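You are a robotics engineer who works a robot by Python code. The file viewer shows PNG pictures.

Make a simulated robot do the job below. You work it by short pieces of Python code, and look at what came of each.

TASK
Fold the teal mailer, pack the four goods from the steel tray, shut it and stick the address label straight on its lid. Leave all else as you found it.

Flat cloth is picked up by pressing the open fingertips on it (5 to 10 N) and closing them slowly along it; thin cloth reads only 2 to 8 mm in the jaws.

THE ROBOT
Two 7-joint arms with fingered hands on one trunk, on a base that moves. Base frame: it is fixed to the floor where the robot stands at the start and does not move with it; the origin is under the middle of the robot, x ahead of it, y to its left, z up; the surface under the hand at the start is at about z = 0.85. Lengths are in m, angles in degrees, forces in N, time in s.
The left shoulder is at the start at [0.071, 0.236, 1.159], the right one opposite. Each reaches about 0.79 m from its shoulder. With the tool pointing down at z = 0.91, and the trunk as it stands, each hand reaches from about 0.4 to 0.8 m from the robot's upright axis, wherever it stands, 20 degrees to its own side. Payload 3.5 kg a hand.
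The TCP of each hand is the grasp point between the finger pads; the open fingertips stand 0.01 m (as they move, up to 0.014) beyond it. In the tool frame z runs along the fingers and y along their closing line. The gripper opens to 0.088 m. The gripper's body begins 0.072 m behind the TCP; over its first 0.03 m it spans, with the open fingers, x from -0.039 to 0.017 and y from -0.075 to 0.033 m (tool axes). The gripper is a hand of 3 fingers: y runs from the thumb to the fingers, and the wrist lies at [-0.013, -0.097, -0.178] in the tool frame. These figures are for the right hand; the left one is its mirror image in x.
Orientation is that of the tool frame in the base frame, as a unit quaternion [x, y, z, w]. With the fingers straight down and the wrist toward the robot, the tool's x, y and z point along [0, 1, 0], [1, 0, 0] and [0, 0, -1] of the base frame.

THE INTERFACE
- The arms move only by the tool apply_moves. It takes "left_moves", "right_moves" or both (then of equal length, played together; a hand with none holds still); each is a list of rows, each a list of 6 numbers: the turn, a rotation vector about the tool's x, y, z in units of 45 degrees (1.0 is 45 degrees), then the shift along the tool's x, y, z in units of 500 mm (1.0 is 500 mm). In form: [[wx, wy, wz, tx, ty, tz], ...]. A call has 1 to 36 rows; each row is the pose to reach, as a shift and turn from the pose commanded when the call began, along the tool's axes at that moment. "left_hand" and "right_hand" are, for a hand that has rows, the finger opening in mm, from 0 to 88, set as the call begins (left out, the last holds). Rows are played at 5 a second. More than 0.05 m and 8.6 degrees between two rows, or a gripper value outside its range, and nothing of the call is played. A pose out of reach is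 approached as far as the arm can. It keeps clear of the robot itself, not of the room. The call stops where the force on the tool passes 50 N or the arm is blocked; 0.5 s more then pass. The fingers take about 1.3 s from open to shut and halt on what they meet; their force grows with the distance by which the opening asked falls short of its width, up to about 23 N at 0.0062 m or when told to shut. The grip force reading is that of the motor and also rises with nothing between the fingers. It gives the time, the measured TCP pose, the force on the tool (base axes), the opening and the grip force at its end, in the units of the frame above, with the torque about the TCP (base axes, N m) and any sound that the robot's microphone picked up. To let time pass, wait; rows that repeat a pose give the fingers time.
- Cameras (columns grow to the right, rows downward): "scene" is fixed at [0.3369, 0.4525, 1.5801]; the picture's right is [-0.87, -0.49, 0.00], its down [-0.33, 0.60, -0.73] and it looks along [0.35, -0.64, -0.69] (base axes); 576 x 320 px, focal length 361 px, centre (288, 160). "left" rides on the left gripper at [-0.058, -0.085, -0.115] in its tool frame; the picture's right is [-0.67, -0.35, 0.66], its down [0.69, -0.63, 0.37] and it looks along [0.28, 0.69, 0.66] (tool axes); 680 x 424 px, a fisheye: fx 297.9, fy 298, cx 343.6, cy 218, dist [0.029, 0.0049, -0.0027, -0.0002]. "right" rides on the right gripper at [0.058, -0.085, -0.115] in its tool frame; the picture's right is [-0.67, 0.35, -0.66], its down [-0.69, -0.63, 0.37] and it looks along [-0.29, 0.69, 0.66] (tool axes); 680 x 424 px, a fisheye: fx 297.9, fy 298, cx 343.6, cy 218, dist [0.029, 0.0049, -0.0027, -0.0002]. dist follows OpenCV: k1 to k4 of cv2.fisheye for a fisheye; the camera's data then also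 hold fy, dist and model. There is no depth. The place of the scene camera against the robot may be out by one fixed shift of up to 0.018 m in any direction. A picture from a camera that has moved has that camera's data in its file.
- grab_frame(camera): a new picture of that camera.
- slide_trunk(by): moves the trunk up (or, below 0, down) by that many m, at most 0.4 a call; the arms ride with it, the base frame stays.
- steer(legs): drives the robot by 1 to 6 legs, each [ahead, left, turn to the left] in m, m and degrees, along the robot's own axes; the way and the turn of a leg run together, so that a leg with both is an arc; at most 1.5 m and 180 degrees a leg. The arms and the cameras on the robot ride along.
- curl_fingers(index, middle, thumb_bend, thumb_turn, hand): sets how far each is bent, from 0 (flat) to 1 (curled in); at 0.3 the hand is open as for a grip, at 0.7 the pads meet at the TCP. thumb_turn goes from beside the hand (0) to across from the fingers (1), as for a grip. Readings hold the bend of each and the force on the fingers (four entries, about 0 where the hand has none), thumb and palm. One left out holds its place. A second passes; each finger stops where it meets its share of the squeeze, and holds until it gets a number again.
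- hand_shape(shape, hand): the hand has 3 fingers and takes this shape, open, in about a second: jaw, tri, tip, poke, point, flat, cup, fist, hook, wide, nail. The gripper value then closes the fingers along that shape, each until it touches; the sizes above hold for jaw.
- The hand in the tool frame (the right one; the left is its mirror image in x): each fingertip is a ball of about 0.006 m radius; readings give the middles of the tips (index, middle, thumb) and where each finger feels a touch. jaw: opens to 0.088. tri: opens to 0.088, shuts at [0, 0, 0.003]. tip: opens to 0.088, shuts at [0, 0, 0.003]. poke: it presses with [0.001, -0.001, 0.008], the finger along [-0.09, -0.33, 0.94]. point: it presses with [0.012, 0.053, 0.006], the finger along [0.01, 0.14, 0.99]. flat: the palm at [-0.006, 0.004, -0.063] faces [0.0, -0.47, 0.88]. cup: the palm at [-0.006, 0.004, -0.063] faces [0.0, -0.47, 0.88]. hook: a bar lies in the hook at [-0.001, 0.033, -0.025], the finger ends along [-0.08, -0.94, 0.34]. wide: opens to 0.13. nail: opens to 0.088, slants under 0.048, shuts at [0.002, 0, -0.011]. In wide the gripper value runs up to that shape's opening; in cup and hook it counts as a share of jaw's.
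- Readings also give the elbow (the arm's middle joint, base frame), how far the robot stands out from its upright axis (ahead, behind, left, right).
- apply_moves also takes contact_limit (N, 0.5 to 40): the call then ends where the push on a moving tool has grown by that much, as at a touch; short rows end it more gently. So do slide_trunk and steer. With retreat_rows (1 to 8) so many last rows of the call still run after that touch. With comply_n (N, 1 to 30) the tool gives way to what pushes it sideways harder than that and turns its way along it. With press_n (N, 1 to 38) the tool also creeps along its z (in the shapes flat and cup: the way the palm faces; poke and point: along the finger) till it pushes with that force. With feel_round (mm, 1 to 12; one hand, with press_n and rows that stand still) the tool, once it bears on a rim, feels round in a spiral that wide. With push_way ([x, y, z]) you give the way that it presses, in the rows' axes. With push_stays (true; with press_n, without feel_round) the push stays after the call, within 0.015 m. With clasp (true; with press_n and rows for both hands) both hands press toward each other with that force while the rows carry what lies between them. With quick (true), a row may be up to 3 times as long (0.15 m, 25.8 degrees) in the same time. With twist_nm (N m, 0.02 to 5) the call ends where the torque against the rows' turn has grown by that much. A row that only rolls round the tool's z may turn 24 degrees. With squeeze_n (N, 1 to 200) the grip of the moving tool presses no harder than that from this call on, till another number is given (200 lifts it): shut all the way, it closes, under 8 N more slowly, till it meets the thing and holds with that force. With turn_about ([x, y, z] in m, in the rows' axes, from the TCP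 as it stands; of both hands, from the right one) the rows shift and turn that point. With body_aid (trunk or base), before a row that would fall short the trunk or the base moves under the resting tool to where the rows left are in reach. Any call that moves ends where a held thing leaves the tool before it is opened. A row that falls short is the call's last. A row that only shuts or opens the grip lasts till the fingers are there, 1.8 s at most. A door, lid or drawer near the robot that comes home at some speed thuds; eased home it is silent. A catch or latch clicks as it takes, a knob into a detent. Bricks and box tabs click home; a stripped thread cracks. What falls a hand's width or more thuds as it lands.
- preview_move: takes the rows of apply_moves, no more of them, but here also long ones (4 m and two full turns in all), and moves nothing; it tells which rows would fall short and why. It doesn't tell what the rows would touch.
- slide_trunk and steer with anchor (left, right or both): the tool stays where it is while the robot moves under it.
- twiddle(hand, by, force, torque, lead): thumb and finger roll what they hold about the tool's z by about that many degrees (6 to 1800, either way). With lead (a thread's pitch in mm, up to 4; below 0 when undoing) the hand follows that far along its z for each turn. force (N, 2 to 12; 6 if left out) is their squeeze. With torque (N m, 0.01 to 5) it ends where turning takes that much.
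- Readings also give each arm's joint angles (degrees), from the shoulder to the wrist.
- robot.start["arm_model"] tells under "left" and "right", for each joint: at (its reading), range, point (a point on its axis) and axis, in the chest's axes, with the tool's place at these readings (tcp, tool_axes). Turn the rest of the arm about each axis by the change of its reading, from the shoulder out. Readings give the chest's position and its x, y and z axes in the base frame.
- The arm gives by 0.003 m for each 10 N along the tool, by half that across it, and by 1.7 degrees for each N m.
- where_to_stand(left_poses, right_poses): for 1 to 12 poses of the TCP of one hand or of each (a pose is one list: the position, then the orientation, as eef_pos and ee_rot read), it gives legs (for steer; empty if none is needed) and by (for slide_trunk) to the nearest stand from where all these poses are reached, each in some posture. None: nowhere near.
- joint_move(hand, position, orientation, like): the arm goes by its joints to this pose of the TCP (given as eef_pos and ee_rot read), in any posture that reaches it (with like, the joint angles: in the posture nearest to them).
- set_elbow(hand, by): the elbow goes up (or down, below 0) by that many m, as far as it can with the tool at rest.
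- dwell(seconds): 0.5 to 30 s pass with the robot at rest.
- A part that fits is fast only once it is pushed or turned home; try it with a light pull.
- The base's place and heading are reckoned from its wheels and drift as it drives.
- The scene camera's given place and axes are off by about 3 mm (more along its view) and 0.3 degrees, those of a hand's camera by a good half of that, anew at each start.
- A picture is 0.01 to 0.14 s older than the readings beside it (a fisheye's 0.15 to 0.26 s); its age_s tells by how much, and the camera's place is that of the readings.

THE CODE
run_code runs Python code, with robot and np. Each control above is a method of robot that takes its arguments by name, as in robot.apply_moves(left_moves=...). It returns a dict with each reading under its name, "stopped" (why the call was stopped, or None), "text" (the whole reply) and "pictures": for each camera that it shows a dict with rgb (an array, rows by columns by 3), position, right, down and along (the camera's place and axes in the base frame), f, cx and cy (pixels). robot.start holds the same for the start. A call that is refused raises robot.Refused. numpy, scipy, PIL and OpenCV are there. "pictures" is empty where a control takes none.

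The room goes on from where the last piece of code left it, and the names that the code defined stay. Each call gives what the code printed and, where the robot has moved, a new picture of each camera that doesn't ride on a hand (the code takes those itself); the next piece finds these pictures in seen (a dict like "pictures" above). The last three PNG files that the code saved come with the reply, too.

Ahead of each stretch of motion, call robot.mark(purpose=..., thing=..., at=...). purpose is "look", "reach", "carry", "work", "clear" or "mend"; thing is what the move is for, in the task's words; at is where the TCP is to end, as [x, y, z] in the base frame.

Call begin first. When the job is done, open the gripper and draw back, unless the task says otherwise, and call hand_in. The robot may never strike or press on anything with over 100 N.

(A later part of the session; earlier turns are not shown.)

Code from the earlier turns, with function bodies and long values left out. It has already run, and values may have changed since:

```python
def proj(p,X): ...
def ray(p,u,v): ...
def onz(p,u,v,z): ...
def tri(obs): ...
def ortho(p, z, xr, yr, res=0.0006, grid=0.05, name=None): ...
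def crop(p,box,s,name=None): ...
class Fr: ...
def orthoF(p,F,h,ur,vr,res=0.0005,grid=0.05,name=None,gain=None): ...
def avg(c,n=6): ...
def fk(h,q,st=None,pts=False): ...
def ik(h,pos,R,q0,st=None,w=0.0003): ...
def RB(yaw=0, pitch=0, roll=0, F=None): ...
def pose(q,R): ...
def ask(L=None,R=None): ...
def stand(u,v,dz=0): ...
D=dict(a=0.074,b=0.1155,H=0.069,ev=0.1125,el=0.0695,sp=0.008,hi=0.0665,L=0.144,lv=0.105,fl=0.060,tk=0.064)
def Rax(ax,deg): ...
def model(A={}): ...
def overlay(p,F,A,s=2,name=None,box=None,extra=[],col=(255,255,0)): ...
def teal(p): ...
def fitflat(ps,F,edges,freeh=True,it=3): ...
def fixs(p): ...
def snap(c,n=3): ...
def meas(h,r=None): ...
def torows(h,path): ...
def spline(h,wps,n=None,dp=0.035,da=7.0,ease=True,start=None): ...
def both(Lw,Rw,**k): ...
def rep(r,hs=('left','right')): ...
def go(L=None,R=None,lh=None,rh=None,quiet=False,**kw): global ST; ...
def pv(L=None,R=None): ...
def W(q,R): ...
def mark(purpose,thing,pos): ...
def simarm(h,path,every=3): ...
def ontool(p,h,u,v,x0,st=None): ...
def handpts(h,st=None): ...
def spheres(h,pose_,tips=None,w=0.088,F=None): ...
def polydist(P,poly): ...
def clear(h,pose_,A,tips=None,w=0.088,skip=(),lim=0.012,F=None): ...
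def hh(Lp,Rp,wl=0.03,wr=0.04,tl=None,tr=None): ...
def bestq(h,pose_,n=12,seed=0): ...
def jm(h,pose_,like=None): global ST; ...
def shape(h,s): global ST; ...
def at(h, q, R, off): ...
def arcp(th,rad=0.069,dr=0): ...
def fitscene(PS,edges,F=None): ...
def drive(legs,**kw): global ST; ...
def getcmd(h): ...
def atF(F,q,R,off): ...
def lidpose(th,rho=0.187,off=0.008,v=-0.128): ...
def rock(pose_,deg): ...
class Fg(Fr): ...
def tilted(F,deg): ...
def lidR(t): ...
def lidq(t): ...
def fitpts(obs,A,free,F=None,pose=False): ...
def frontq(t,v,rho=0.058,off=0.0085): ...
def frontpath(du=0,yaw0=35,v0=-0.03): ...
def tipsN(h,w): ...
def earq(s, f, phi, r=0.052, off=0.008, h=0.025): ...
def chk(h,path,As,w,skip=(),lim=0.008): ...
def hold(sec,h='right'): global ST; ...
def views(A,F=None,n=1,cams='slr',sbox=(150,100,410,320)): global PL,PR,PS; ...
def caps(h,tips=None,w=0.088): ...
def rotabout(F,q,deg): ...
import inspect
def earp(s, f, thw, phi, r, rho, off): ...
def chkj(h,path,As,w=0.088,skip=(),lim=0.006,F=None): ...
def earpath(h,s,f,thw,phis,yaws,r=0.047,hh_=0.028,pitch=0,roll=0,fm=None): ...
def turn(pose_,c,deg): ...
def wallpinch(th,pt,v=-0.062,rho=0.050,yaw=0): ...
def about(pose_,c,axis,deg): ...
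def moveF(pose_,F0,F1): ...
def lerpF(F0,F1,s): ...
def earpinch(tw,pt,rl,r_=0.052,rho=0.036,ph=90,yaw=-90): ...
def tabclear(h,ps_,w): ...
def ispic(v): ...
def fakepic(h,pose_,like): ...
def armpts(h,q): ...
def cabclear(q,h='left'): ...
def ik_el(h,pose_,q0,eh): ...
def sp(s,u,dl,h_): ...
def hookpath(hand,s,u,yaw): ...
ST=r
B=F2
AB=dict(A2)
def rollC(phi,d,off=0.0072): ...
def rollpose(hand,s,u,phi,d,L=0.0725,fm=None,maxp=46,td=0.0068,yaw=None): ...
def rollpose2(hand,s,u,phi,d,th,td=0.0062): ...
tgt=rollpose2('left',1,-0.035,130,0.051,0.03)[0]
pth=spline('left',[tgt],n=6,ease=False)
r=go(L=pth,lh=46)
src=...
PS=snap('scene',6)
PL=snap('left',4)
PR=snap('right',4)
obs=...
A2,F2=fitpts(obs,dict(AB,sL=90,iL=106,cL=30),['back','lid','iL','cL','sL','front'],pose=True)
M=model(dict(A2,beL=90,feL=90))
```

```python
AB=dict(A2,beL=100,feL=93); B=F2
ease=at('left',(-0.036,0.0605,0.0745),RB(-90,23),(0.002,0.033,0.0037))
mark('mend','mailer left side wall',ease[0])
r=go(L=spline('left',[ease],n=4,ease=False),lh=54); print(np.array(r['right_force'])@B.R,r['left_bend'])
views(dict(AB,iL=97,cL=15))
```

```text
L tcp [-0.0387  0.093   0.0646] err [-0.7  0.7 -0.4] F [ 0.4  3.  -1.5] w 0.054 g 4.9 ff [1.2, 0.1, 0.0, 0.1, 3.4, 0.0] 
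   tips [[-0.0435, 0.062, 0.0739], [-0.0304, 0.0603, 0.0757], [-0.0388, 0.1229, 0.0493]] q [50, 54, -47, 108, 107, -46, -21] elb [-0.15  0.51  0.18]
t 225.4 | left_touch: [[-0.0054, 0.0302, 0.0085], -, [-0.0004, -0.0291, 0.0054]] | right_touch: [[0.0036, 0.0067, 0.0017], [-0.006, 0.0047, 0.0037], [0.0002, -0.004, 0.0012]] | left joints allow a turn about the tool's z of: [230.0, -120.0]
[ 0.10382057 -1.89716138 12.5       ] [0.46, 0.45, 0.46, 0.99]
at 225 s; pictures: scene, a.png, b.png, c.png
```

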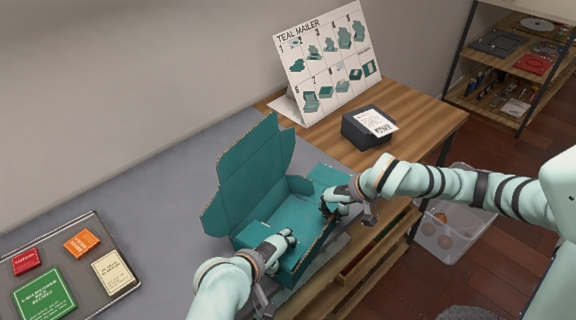

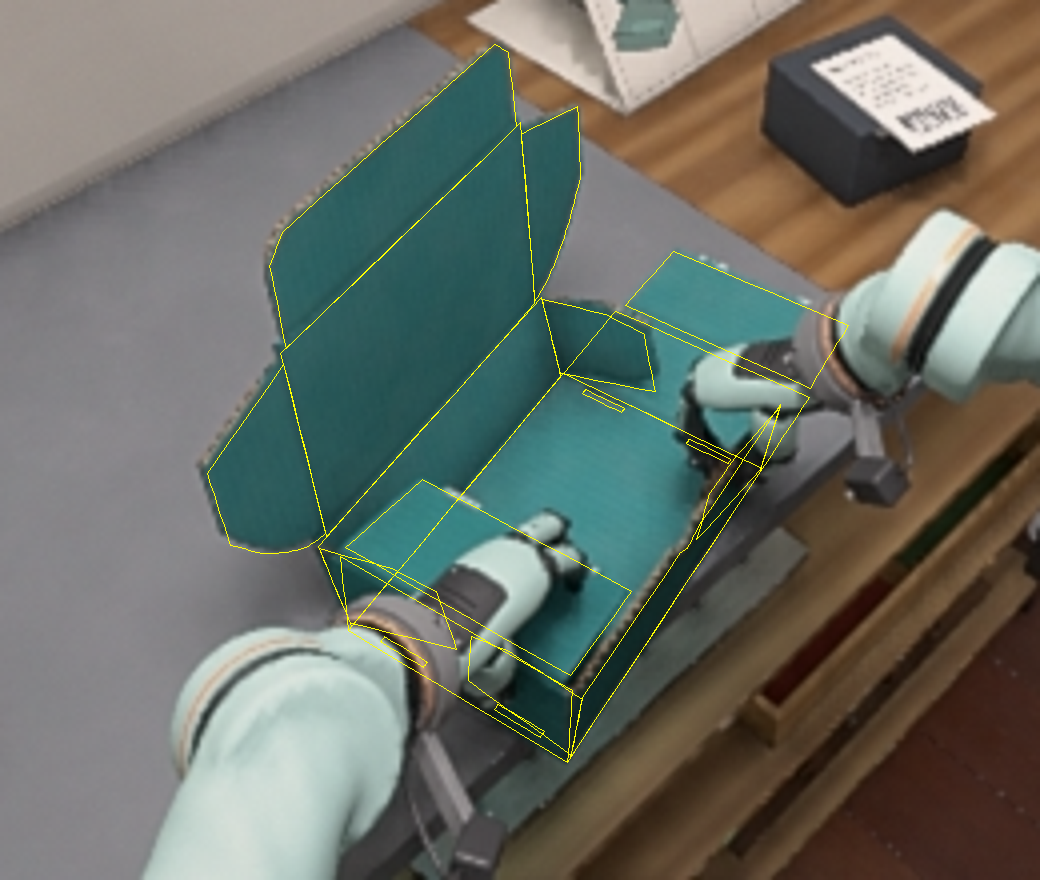

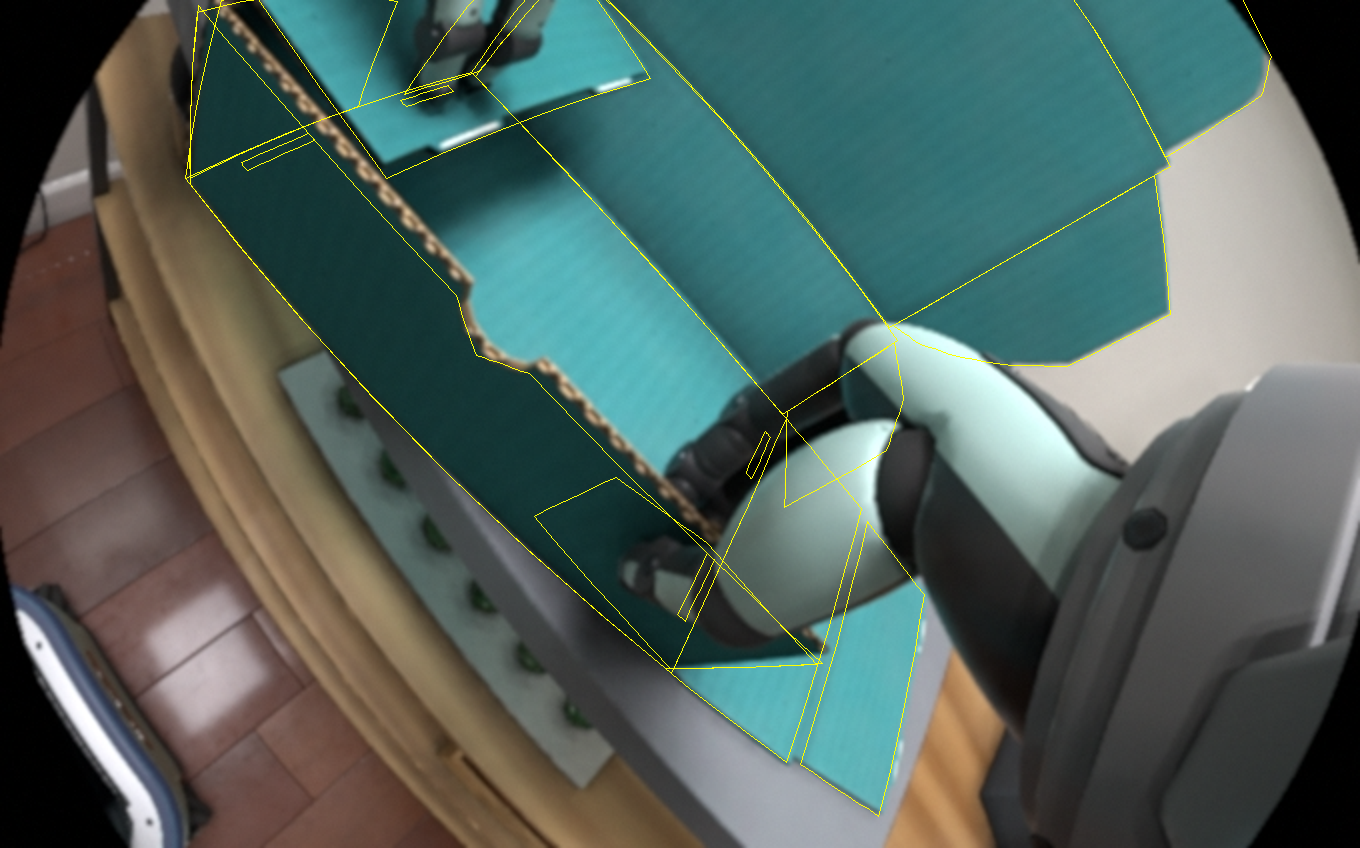

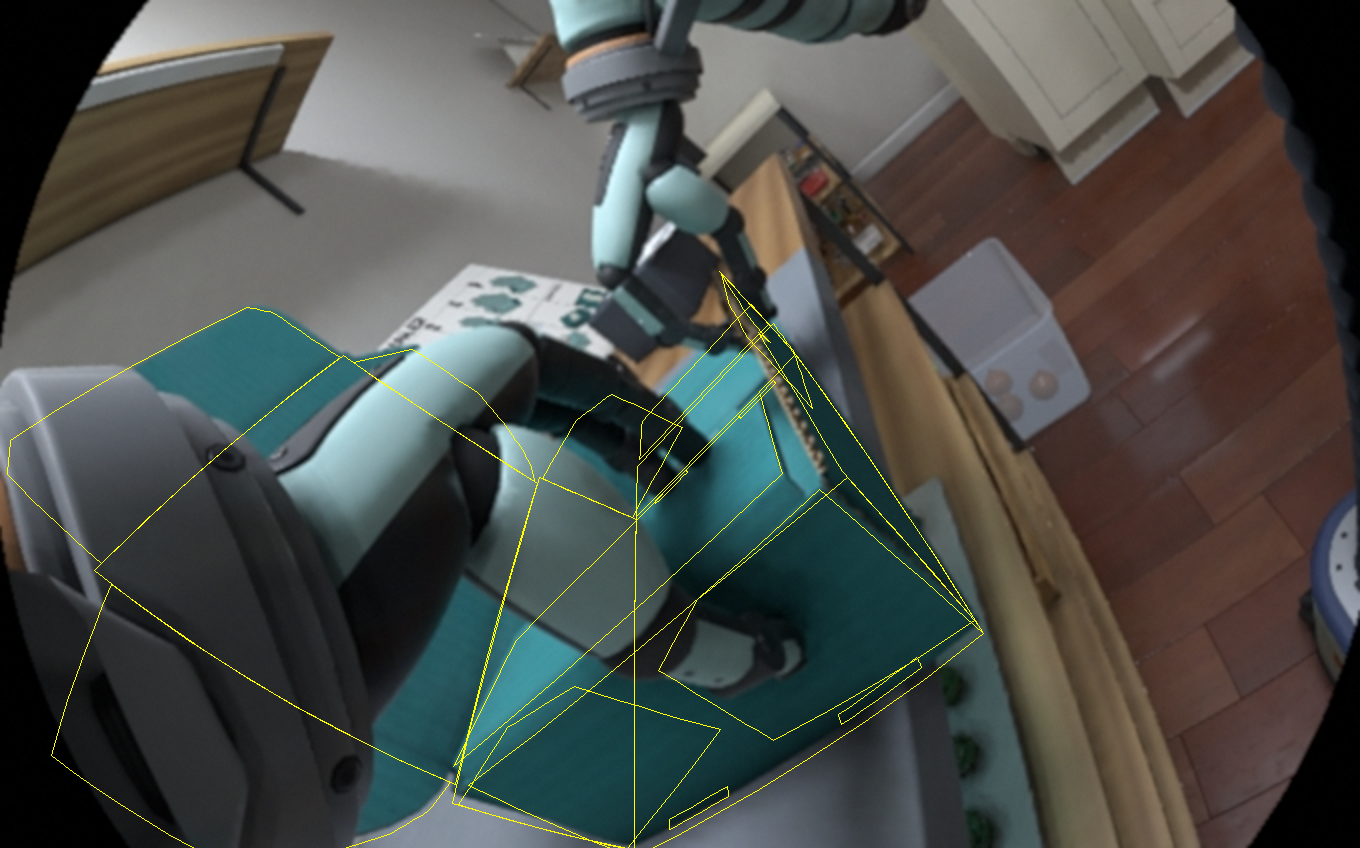

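```python
import inspect
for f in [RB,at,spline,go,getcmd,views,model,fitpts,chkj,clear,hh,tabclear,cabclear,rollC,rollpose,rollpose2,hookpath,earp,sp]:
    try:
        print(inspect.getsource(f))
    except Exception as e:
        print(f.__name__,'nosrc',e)
print(AB,B.o,B.yaw if hasattr(B,'yaw') else None)
views(AB)
```

```text
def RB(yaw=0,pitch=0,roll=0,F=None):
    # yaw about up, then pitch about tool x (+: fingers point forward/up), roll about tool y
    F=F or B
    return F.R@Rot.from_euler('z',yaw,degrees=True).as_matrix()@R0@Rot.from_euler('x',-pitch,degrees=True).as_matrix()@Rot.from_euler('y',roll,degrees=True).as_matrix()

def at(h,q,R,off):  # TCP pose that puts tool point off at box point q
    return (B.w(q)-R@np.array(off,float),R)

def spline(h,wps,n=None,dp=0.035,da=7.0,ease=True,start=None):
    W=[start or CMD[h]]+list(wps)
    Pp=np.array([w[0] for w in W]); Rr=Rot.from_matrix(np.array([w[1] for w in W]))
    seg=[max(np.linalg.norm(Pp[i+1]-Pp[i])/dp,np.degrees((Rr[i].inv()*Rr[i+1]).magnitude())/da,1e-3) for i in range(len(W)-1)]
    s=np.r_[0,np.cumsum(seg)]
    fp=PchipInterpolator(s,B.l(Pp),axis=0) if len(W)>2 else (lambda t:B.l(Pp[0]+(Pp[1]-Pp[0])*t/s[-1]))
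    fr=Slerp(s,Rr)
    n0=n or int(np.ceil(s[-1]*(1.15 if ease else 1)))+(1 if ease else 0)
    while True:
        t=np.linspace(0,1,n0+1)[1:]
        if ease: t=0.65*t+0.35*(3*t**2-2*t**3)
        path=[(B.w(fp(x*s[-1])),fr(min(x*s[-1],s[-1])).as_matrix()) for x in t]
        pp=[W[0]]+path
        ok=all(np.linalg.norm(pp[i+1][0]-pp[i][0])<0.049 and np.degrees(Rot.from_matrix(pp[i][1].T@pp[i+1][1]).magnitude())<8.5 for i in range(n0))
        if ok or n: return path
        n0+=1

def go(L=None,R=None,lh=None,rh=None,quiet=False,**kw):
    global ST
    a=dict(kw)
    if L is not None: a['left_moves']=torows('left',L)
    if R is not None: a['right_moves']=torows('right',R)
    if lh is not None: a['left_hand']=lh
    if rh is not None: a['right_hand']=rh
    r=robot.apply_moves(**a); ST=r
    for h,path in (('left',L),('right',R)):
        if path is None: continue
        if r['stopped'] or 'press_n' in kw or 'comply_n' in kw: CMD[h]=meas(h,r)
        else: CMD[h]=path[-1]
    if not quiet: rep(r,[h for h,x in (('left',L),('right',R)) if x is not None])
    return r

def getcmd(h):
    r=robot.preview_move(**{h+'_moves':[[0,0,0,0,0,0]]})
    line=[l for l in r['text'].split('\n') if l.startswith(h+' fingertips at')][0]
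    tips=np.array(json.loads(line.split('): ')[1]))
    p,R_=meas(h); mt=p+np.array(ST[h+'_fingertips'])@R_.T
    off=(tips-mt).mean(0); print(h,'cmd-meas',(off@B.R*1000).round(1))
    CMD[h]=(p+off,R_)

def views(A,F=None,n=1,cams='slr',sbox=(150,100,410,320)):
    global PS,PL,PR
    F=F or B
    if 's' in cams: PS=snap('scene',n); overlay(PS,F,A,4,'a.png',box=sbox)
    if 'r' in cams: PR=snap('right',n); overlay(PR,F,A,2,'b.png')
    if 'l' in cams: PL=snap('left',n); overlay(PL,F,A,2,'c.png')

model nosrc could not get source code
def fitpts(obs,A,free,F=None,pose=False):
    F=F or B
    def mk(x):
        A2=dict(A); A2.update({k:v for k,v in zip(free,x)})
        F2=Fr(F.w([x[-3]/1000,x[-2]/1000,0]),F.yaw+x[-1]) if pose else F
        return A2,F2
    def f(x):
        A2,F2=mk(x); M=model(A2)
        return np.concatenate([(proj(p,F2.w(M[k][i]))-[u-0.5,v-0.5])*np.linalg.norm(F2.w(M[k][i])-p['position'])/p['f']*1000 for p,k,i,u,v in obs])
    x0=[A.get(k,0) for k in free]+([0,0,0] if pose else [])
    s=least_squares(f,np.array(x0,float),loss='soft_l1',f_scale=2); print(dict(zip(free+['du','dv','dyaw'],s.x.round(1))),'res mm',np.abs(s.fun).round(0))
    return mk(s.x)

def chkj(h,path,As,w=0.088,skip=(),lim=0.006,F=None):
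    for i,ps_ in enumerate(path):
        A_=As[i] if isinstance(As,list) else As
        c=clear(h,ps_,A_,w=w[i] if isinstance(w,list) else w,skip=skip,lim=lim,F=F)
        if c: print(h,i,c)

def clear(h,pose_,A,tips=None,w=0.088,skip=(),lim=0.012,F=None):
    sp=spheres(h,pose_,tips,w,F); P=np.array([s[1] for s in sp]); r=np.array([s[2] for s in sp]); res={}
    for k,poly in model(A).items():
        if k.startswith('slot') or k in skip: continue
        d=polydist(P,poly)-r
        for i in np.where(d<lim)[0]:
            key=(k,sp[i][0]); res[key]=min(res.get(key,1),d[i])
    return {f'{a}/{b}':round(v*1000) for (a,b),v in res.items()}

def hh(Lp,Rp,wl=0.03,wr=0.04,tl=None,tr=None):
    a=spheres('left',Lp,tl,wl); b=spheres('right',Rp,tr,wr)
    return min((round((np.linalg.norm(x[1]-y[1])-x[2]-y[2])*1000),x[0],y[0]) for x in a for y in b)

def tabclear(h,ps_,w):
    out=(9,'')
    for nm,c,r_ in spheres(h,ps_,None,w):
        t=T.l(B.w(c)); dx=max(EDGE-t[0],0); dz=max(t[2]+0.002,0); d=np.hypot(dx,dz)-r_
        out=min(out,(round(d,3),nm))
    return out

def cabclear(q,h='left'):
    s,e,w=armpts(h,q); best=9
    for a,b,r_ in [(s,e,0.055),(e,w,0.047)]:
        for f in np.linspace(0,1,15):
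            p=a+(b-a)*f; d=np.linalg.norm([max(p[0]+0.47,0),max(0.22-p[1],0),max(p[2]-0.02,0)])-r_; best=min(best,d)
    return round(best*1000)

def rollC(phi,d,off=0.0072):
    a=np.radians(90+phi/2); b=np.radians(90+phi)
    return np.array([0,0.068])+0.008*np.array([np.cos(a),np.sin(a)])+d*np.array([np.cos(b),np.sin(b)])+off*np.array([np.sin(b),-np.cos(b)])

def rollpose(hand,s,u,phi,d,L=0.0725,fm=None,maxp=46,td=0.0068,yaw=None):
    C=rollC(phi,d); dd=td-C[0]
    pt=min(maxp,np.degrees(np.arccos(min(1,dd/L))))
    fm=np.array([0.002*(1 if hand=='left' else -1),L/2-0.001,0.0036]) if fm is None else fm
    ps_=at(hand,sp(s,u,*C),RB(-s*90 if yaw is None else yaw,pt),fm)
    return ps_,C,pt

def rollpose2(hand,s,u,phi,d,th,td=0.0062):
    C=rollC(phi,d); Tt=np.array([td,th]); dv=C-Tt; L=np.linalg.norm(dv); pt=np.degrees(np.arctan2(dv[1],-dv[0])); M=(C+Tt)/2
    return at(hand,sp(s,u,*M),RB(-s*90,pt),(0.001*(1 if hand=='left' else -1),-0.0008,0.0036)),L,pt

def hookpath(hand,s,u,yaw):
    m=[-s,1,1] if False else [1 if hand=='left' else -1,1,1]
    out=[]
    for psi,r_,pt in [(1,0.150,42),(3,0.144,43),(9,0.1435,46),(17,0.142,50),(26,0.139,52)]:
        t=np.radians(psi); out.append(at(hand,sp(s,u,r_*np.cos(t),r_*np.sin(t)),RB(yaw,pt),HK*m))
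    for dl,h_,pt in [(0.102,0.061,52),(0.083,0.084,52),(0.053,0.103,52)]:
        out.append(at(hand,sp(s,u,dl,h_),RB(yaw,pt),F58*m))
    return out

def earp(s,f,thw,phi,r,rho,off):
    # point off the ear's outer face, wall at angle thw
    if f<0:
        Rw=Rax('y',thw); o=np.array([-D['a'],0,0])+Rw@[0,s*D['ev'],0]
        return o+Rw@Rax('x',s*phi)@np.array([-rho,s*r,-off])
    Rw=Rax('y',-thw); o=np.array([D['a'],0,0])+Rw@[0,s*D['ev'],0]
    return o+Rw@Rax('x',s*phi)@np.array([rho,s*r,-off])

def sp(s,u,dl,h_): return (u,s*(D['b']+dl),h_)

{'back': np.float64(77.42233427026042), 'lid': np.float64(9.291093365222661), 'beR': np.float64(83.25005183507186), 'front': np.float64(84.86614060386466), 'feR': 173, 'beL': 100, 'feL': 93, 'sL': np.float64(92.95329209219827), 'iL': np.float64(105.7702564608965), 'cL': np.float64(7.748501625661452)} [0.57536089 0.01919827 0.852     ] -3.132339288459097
at 225 s; pictures: a.png, b.png, c.png
```

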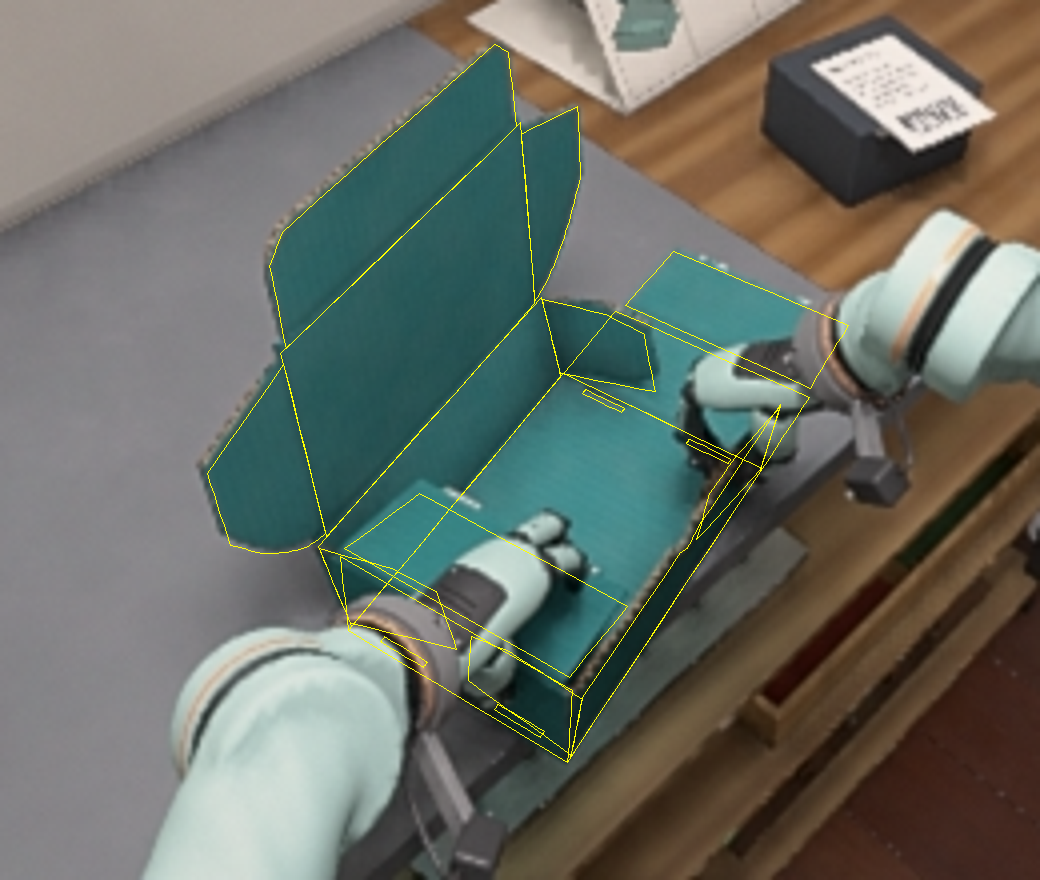

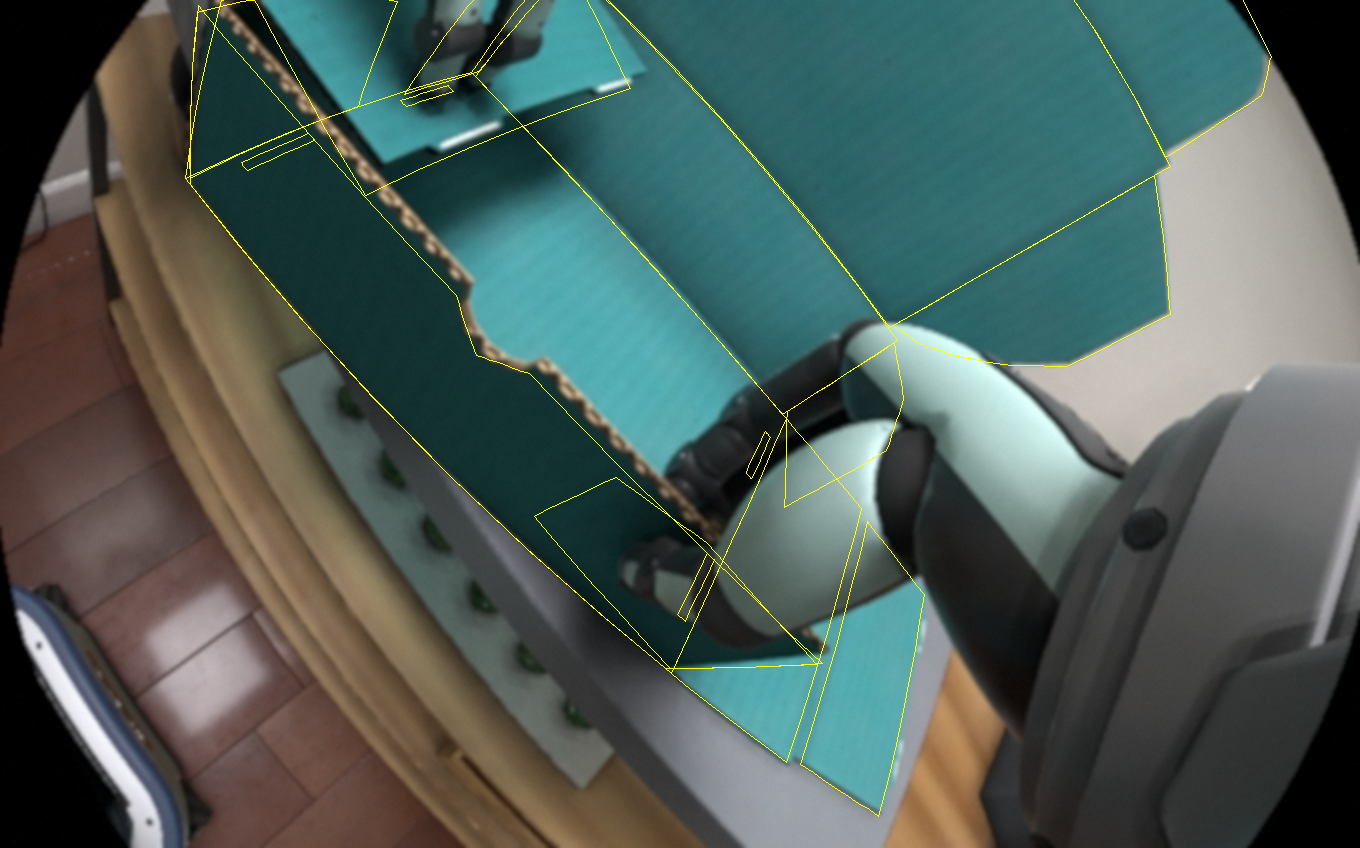

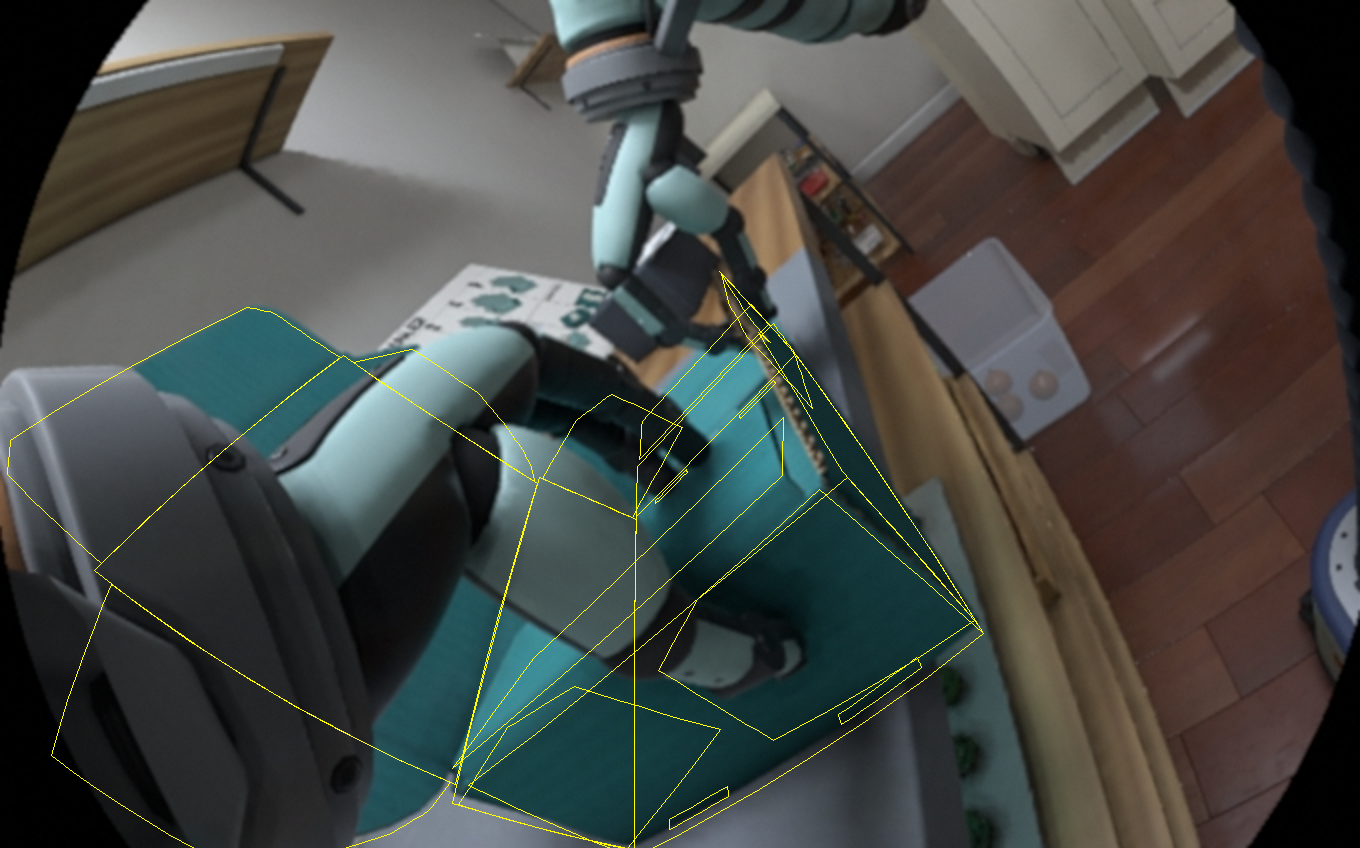

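```python
print(D)
print(ST['text'])
for h in ['left','right']:
    p,R_=meas(h); print(h,[ (B.l(p+R_@np.array(t))*1000).round(1) for t in ST[h+'_fingertips']])
```

```text
{'a': 0.074, 'b': 0.1155, 'H': 0.069, 'ev': 0.1125, 'el': 0.0695, 'sp': 0.008, 'hi': 0.0665, 'L': 0.144, 'lv': 0.105, 'fl': 0.06, 'tk': 0.064}
time: 225.4
left_eef_pos: [0.5418, 0.1142, 0.9166]
left_ee_rot: [0.98, -0.026, -0.002, 0.198]
left_force: [0.6, 3.0, -1.5]
left_ft_torque: [-0.04, 0.03, 0.02]
left_gripper_width: 0.054
left_grip_force: 4.9
left_shape: jaw
left_bend: [0.46, 0.45, 0.46, 0.99]
left_finger forces: [1.2, 0.1, 0.0, 0.1, 3.4, 0.0]
left_fingertips: [[-0.0048, 0.0322, 0.0034], [0.0083, 0.0345, 0.0025], [-0.0001, -0.0335, 0.0025]]
left_touch: [[-0.0054, 0.0302, 0.0085], -, [-0.0004, -0.0291, 0.0054]]
left_joint angles: [50.4, 53.5, -47.3, 108.2, 106.6, -46.2, -20.9]
left_elbow: [0.4511, 0.537, 1.0316]
right_eef_pos: [0.4986, -0.0431, 0.8987]
right_ee_rot: [0.717, 0.697, -0.006, -0.002]
right_force: [0.0, -1.9, 12.5]
right_still pressing with: 12
right_ft_torque: [-0.03, -0.02, 0.03]
right_gripper_width: 0.0098
right_grip_force: 22.7
right_shape: jaw
right_bend: [0.7, 0.7, 0.66, 1.0]
right_finger forces: [7.5, 15.0, 0.1, 0.0, 20.9, 0.0]
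right_fingertips: [[0.0045, 0.0087, 0.0014], [-0.0076, 0.0068, 0.0022], [0.0001, -0.0077, 0.0012]]
right_touch: [[0.0036, 0.0067, 0.0017], [-0.006, 0.0047, 0.0037], [0.0002, -0.004, 0.0012]]
right_joint angles: [43.2, 35.8, -35.0, 121.7, 67.0, -114.4, 82.6]
right_elbow: [0.2185, -0.2419, 0.961]
left joints allow a turn about the tool's z of: [230.0, -120.0]
trunk travel left (down, up): [-0.23, 0.225]
robot x, y, heading: [0.0794, 0.189, -16.2]
stands out: [0.515, 0.251, 0.509, 0.446]
chest position: [0.0896, 0.1887, 1.152]
chest axes: [[0.9514, -0.2761, -0.1367], [0.2787, 0.9604, -0.0005], [0.1314, -0.0376, 0.9906]]
stops so far: 2
left [array([-43.5,  62. ,  73.9]), array([-30.4,  60.3,  75.7]), array([-38.8, 122.9,  49.3])]
right [array([-64.7, -61.7,  45.2]), array([-66.3, -73.8,  44.5]), array([-81. , -66.5,  45.6])]
at 225 s; pictures: none, as the robot has not moved
```

```python
print([ (j['range']) for j in robot.start['arm_model']['right']['joints']] if 'joints' in robot.start['arm_model']['right'] else robot.start['arm_model']['right'])
TW=np.array([0,-0.071,-0.011]); MW=np.array([-0.009,0.071,-0.009])
for roll in (30,45,60):
    Rr=RB(0,11,roll)
    P=at('right',(-0.102,-0.104,0.048),Rr,TW)
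    print(roll,'mid tip',B.l(P[0]+Rr@MW).round(3))
    path=spline('right',[P]); simarm('right',path,every=20)
```

```text
{'at': [8.63, 89.89, 19.56, 142.49, 105.05, -97.48, 85.42], 'range': [[-66.0, 170.0], [-23.0, 147.0], [-147.0, 147.0], [2.0, 144.0], [-164.0, 164.0], [-164.0, 164.0], [-172.0, 172.0]], 'point': [[0.0368, -0.1711, 0.0012], [0.0398, -0.2384, 0.0015], [0.0438, -0.3287, 0.0018], [0.0786, -0.5381, 0.016], [0.1455, -0.4799, 0.0526], [0.2431, -0.3211, 0.1076], [0.282, -0.3212, 0.0687]], 'axis': [[-0.001, -0.9548, 0.2971], [-0.9883, -0.0444, -0.1459], [0.0444, -0.999, 0.003], [-0.4683, -0.0181, 0.8834], [0.502, 0.8173, 0.2829], [0.9644, -0.0688, 0.2554], [0.706, -0.0019, -0.7082]], 'slides': [False, False, False, False, False, False, False], 'tcp': [0.3636, -0.3088, -0.0552], 'tool_axes': [[0.0003, 1.0, -0.0024], [0.9905, 0.0001, 0.1377], [0.1377, -0.0024, -0.9905]]}
30 mid tip [ 0.039 -0.111  0.069]
0 [  41.   37.  -32.  121.   66. -108.   78.] 0.0 0.0 elbow [-0.35 -0.28  0.11] wrist [-0.17 -0.09  0.22]
6 [ 29.  37. -16. 111.  70. -70.  50.] 0.0 0.0 elbow [-0.41 -0.29  0.08] wrist [-0.15 -0.2   0.18]
45 mid tip [ 0.039 -0.109  0.067]
0 [  41.   37.  -32.  121.   66. -108.   78.] 0.0 0.0 elbow [-0.35 -0.28  0.11] wrist [-0.17 -0.09  0.23]
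8 [ 26.  33. -10. 104.  85. -64.  37.] 0.0 0.0 elbow [-0.42 -0.27  0.06] wrist [-0.15 -0.23  0.15]
60 mid tip [ 0.039 -0.107  0.066]
0 [  41.   37.  -32.  121.   67. -109.   79.] 0.0 0.0 elbow [-0.35 -0.28  0.11] wrist [-0.17 -0.09  0.23]
11 [ 24.  27.  -5.  96. 102. -65.  27.] 0.0 0.0 elbow [-0.42 -0.25  0.05] wrist [-0.14 -0.25  0.11]
at 225 s; pictures: none, as the robot has not moved
```

```python
mark('clear','teal mailer front wall',meas('right')[0])
r=shape('right','wide'); rep(r); getcmd('right')
views(AB)
```

```text
wide [[0.0052, 0.0655, -0.0082], [-0.009, 0.0701, -0.0101], [-0.0009, -0.0652, -0.0097]] [0.18, 0.16, 0.03, 1.0] 0.1251
L tcp [-0.0378  0.0921  0.0651] err [ 0.2 -0.3  0.1] F [ 0.  -0.1  0.5] w 0.0482 g 4.4 ff [1.4, 0.4, 0.0, 0.0, 1.7, 0.0] 
   tips [[-0.043, 0.0627, 0.0732], [-0.0291, 0.0611, 0.0745], [-0.0382, 0.1178, 0.0509]] q [50, 54, -47, 108, 106, -46, -21] elb [-0.15  0.51  0.18]
R tcp [-0.0732 -0.0649  0.0432] err [-0.4  0.6 -5.4] F [-0.1 -0.4  0.3] w 0.1251 g 0.1 ff [0.0, 0.1, 0.1, 0.0, 0.1, 0.0] 
   tips [[-0.0078, -0.058, 0.0504], [-0.0028, -0.072, 0.0522], [-0.1382, -0.0675, 0.0539]] q [43, 36, -35, 122, 66, -114, 82] elb [-0.34 -0.28  0.11]
t 226.3 | left_touch: [[-0.005, 0.0287, 0.0081], [0.0088, 0.0318, 0.0103], [0.0002, -0.0238, 0.0045]]
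right cmd-meas [ 0.1 -0.8  0.8]
at 227 s; pictures: scene, a.png, b.png, c.png
```

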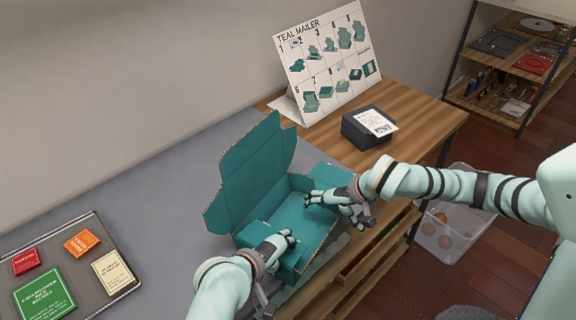

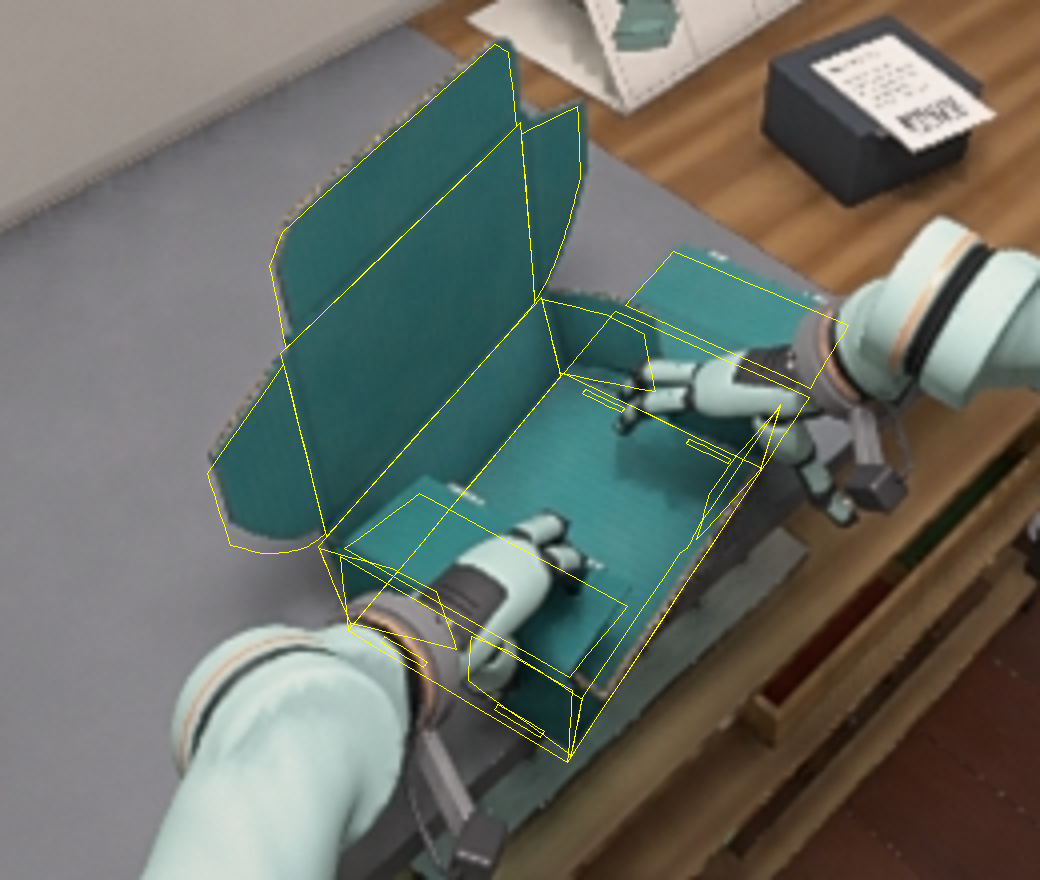

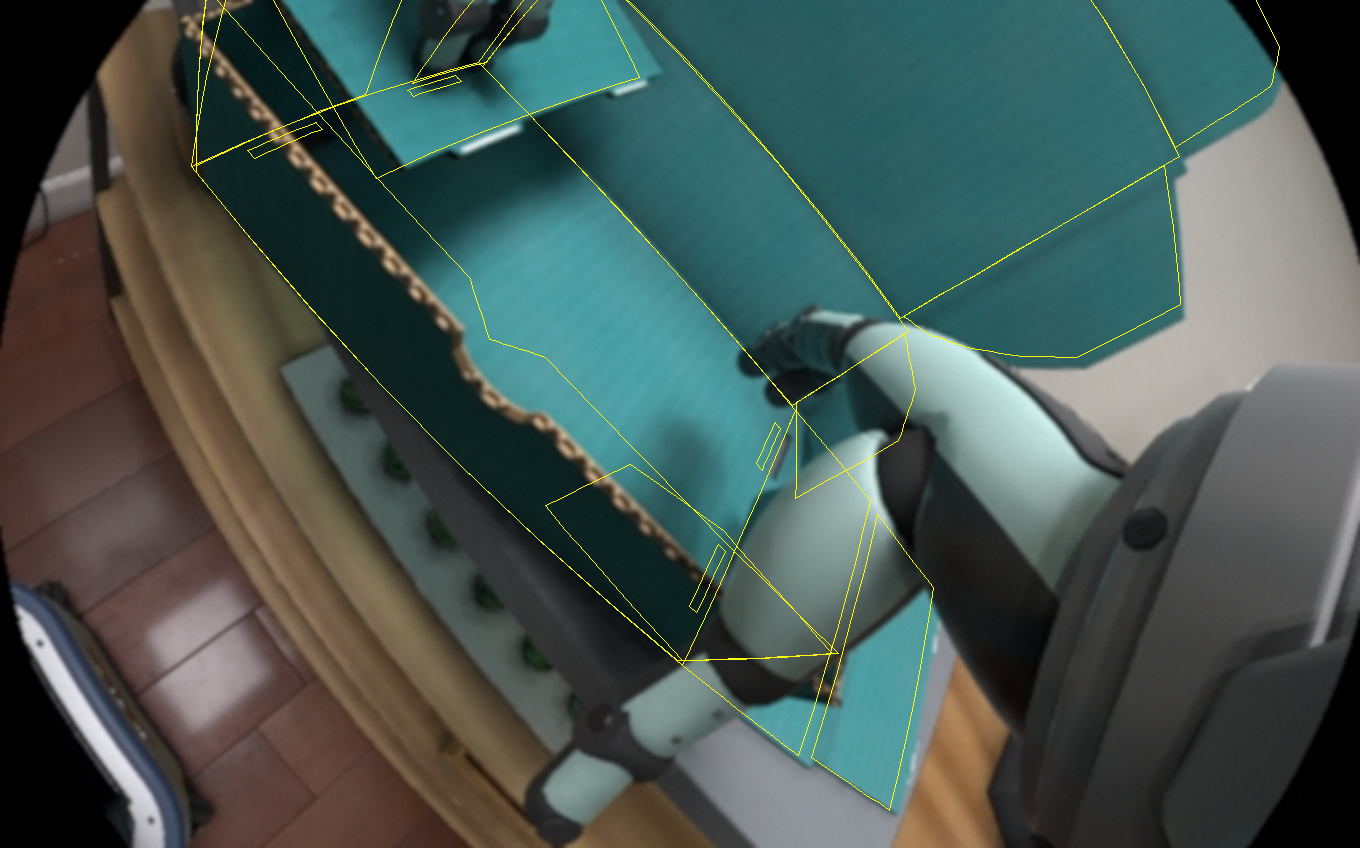

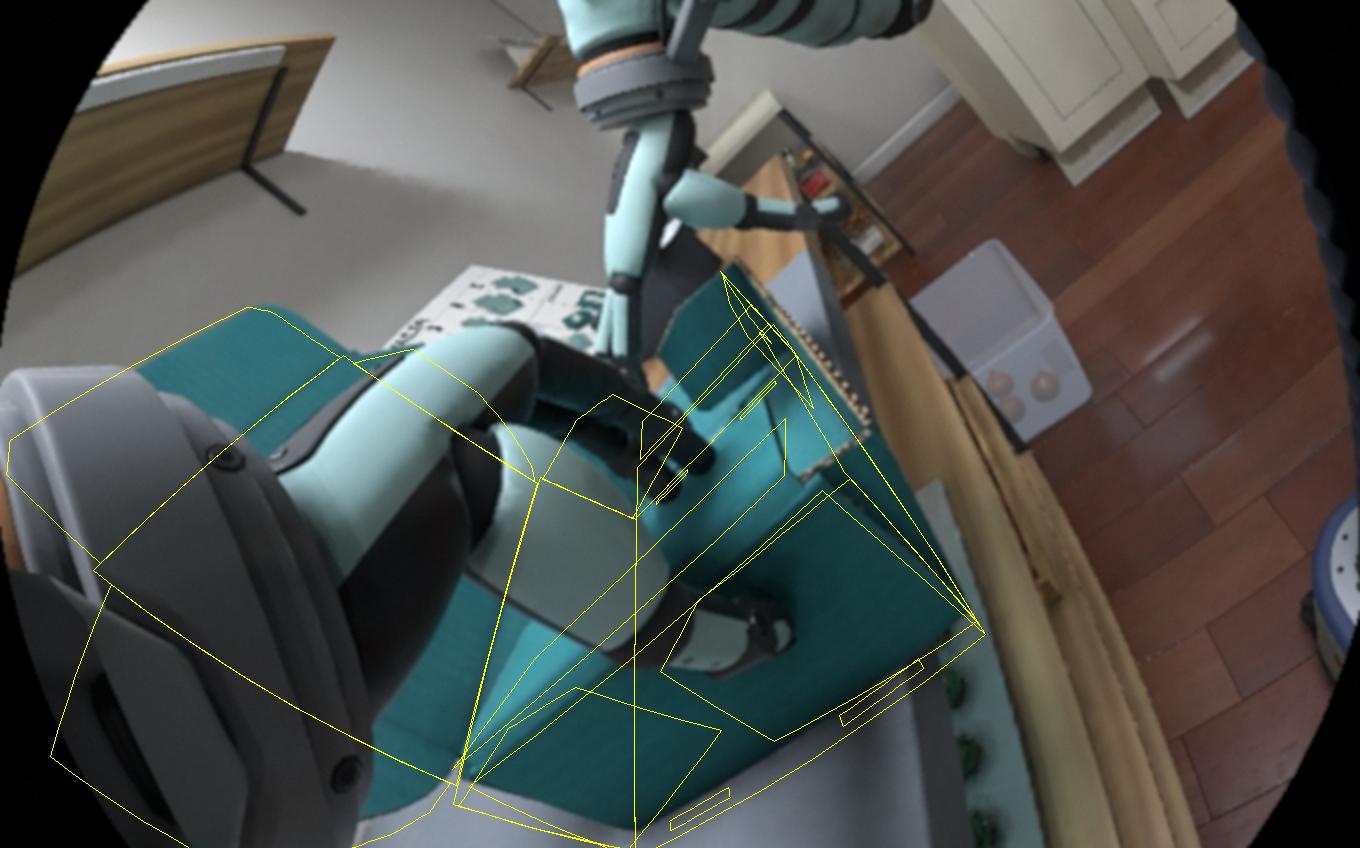

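```python
M=model(AB)
for k in M: print(k,(np.array(M[k])*1000).round(0).tolist())
PS=snap('scene',4);PR=snap('right',3);PL=snap('left',3)
crop(PS,(190,100,390,300),6,'a.png'); crop(PR,(80,0,480,424),3,'b.png'); crop(PL,(280,80,520,424),4,'c.png')
```

```text
base [[-74.0, -116.0, 0.0], [74.0, -116.0, 0.0], [74.0, 116.0, 0.0], [-74.0, 116.0, 0.0]]
front [[-74.0, -112.0, 0.0], [-80.0, -112.0, 69.0], [-80.0, -11.0, 69.0], [-79.0, 0.0, 59.0], [-80.0, 11.0, 69.0], [-80.0, 112.0, 69.0], [-74.0, 112.0, 0.0]]
back [[74.0, -112.0, 0.0], [89.0, -112.0, 67.0], [89.0, 112.0, 67.0], [74.0, 112.0, 0.0]]
lid [[89.0, -105.0, 68.0], [97.0, -105.0, 212.0], [97.0, 105.0, 212.0], [89.0, 105.0, 68.0]]
tuck [[97.0, -101.0, 212.0], [100.0, -99.0, 264.0], [101.0, -87.0, 275.0], [101.0, 87.0, 275.0], [100.0, 99.0, 264.0], [97.0, 101.0, 212.0]]
feL [[-74.0, 112.0, 3.0], [-5.0, 109.0, 9.0], [-10.0, 109.0, 58.0], [-35.0, 110.0, 68.0], [-80.0, 112.0, 67.0]]
beL [[75.0, 112.0, 3.0], [8.0, 100.0, 18.0], [19.0, 100.0, 66.0], [45.0, 105.0, 72.0], [89.0, 112.0, 65.0]]
flL [[89.0, 105.0, 70.0], [90.0, 119.0, 75.0], [90.0, 133.0, 86.0], [91.0, 149.0, 104.0], [93.0, 165.0, 130.0], [96.0, 165.0, 185.0], [97.0, 105.0, 204.0]]
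sL [[-74.0, 116.0, 0.0], [-74.0, 112.0, 69.0], [74.0, 112.0, 69.0], [74.0, 116.0, 0.0]]
iL [[-71.0, 110.0, 77.0], [-69.0, 47.0, 55.0], [69.0, 47.0, 55.0], [71.0, 110.0, 77.0]]
slotL0 [[-54.0, 108.0, 0.0], [-54.0, 112.0, 0.0], [-24.0, 112.0, 0.0], [-24.0, 108.0, 0.0]]
slotL1 [[24.0, 108.0, 0.0], [24.0, 112.0, 0.0], [54.0, 112.0, 0.0], [54.0, 108.0, 0.0]]
feR [[-74.0, -112.0, 3.0], [-66.0, -44.0, 4.0], [-70.0, -44.0, 53.0], [-74.0, -68.0, 64.0], [-80.0, -112.0, 67.0]]
beR [[75.0, -112.0, 3.0], [7.0, -121.0, 18.0], [18.0, -121.0, 66.0], [44.0, -118.0, 72.0], [89.0, -112.0, 65.0]]
flR [[89.0, -105.0, 70.0], [90.0, -119.0, 75.0], [90.0, -133.0, 86.0], [91.0, -149.0, 104.0], [93.0, -165.0, 130.0], [96.0, -165.0, 185.0], [97.0, -105.0, 204.0]]
sR [[-74.0, -116.0, 0.0], [-74.0, -184.0, 0.0], [74.0, -184.0, 0.0], [74.0, -116.0, 0.0]]
iR [[-71.0, -192.0, 0.0], [-69.0, -259.0, 0.0], [69.0, -259.0, 0.0], [71.0, -192.0, 0.0]]
slotR0 [[-54.0, -108.0, 0.0], [-54.0, -112.0, 0.0], [-24.0, -112.0, 0.0], [-24.0, -108.0, 0.0]]
slotR1 [[24.0, -108.0, 0.0], [24.0, -112.0, 0.0], [54.0, -112.0, 0.0], [54.0, -108.0, 0.0]]
at 227 s; pictures: a.png, b.png, c.png
```

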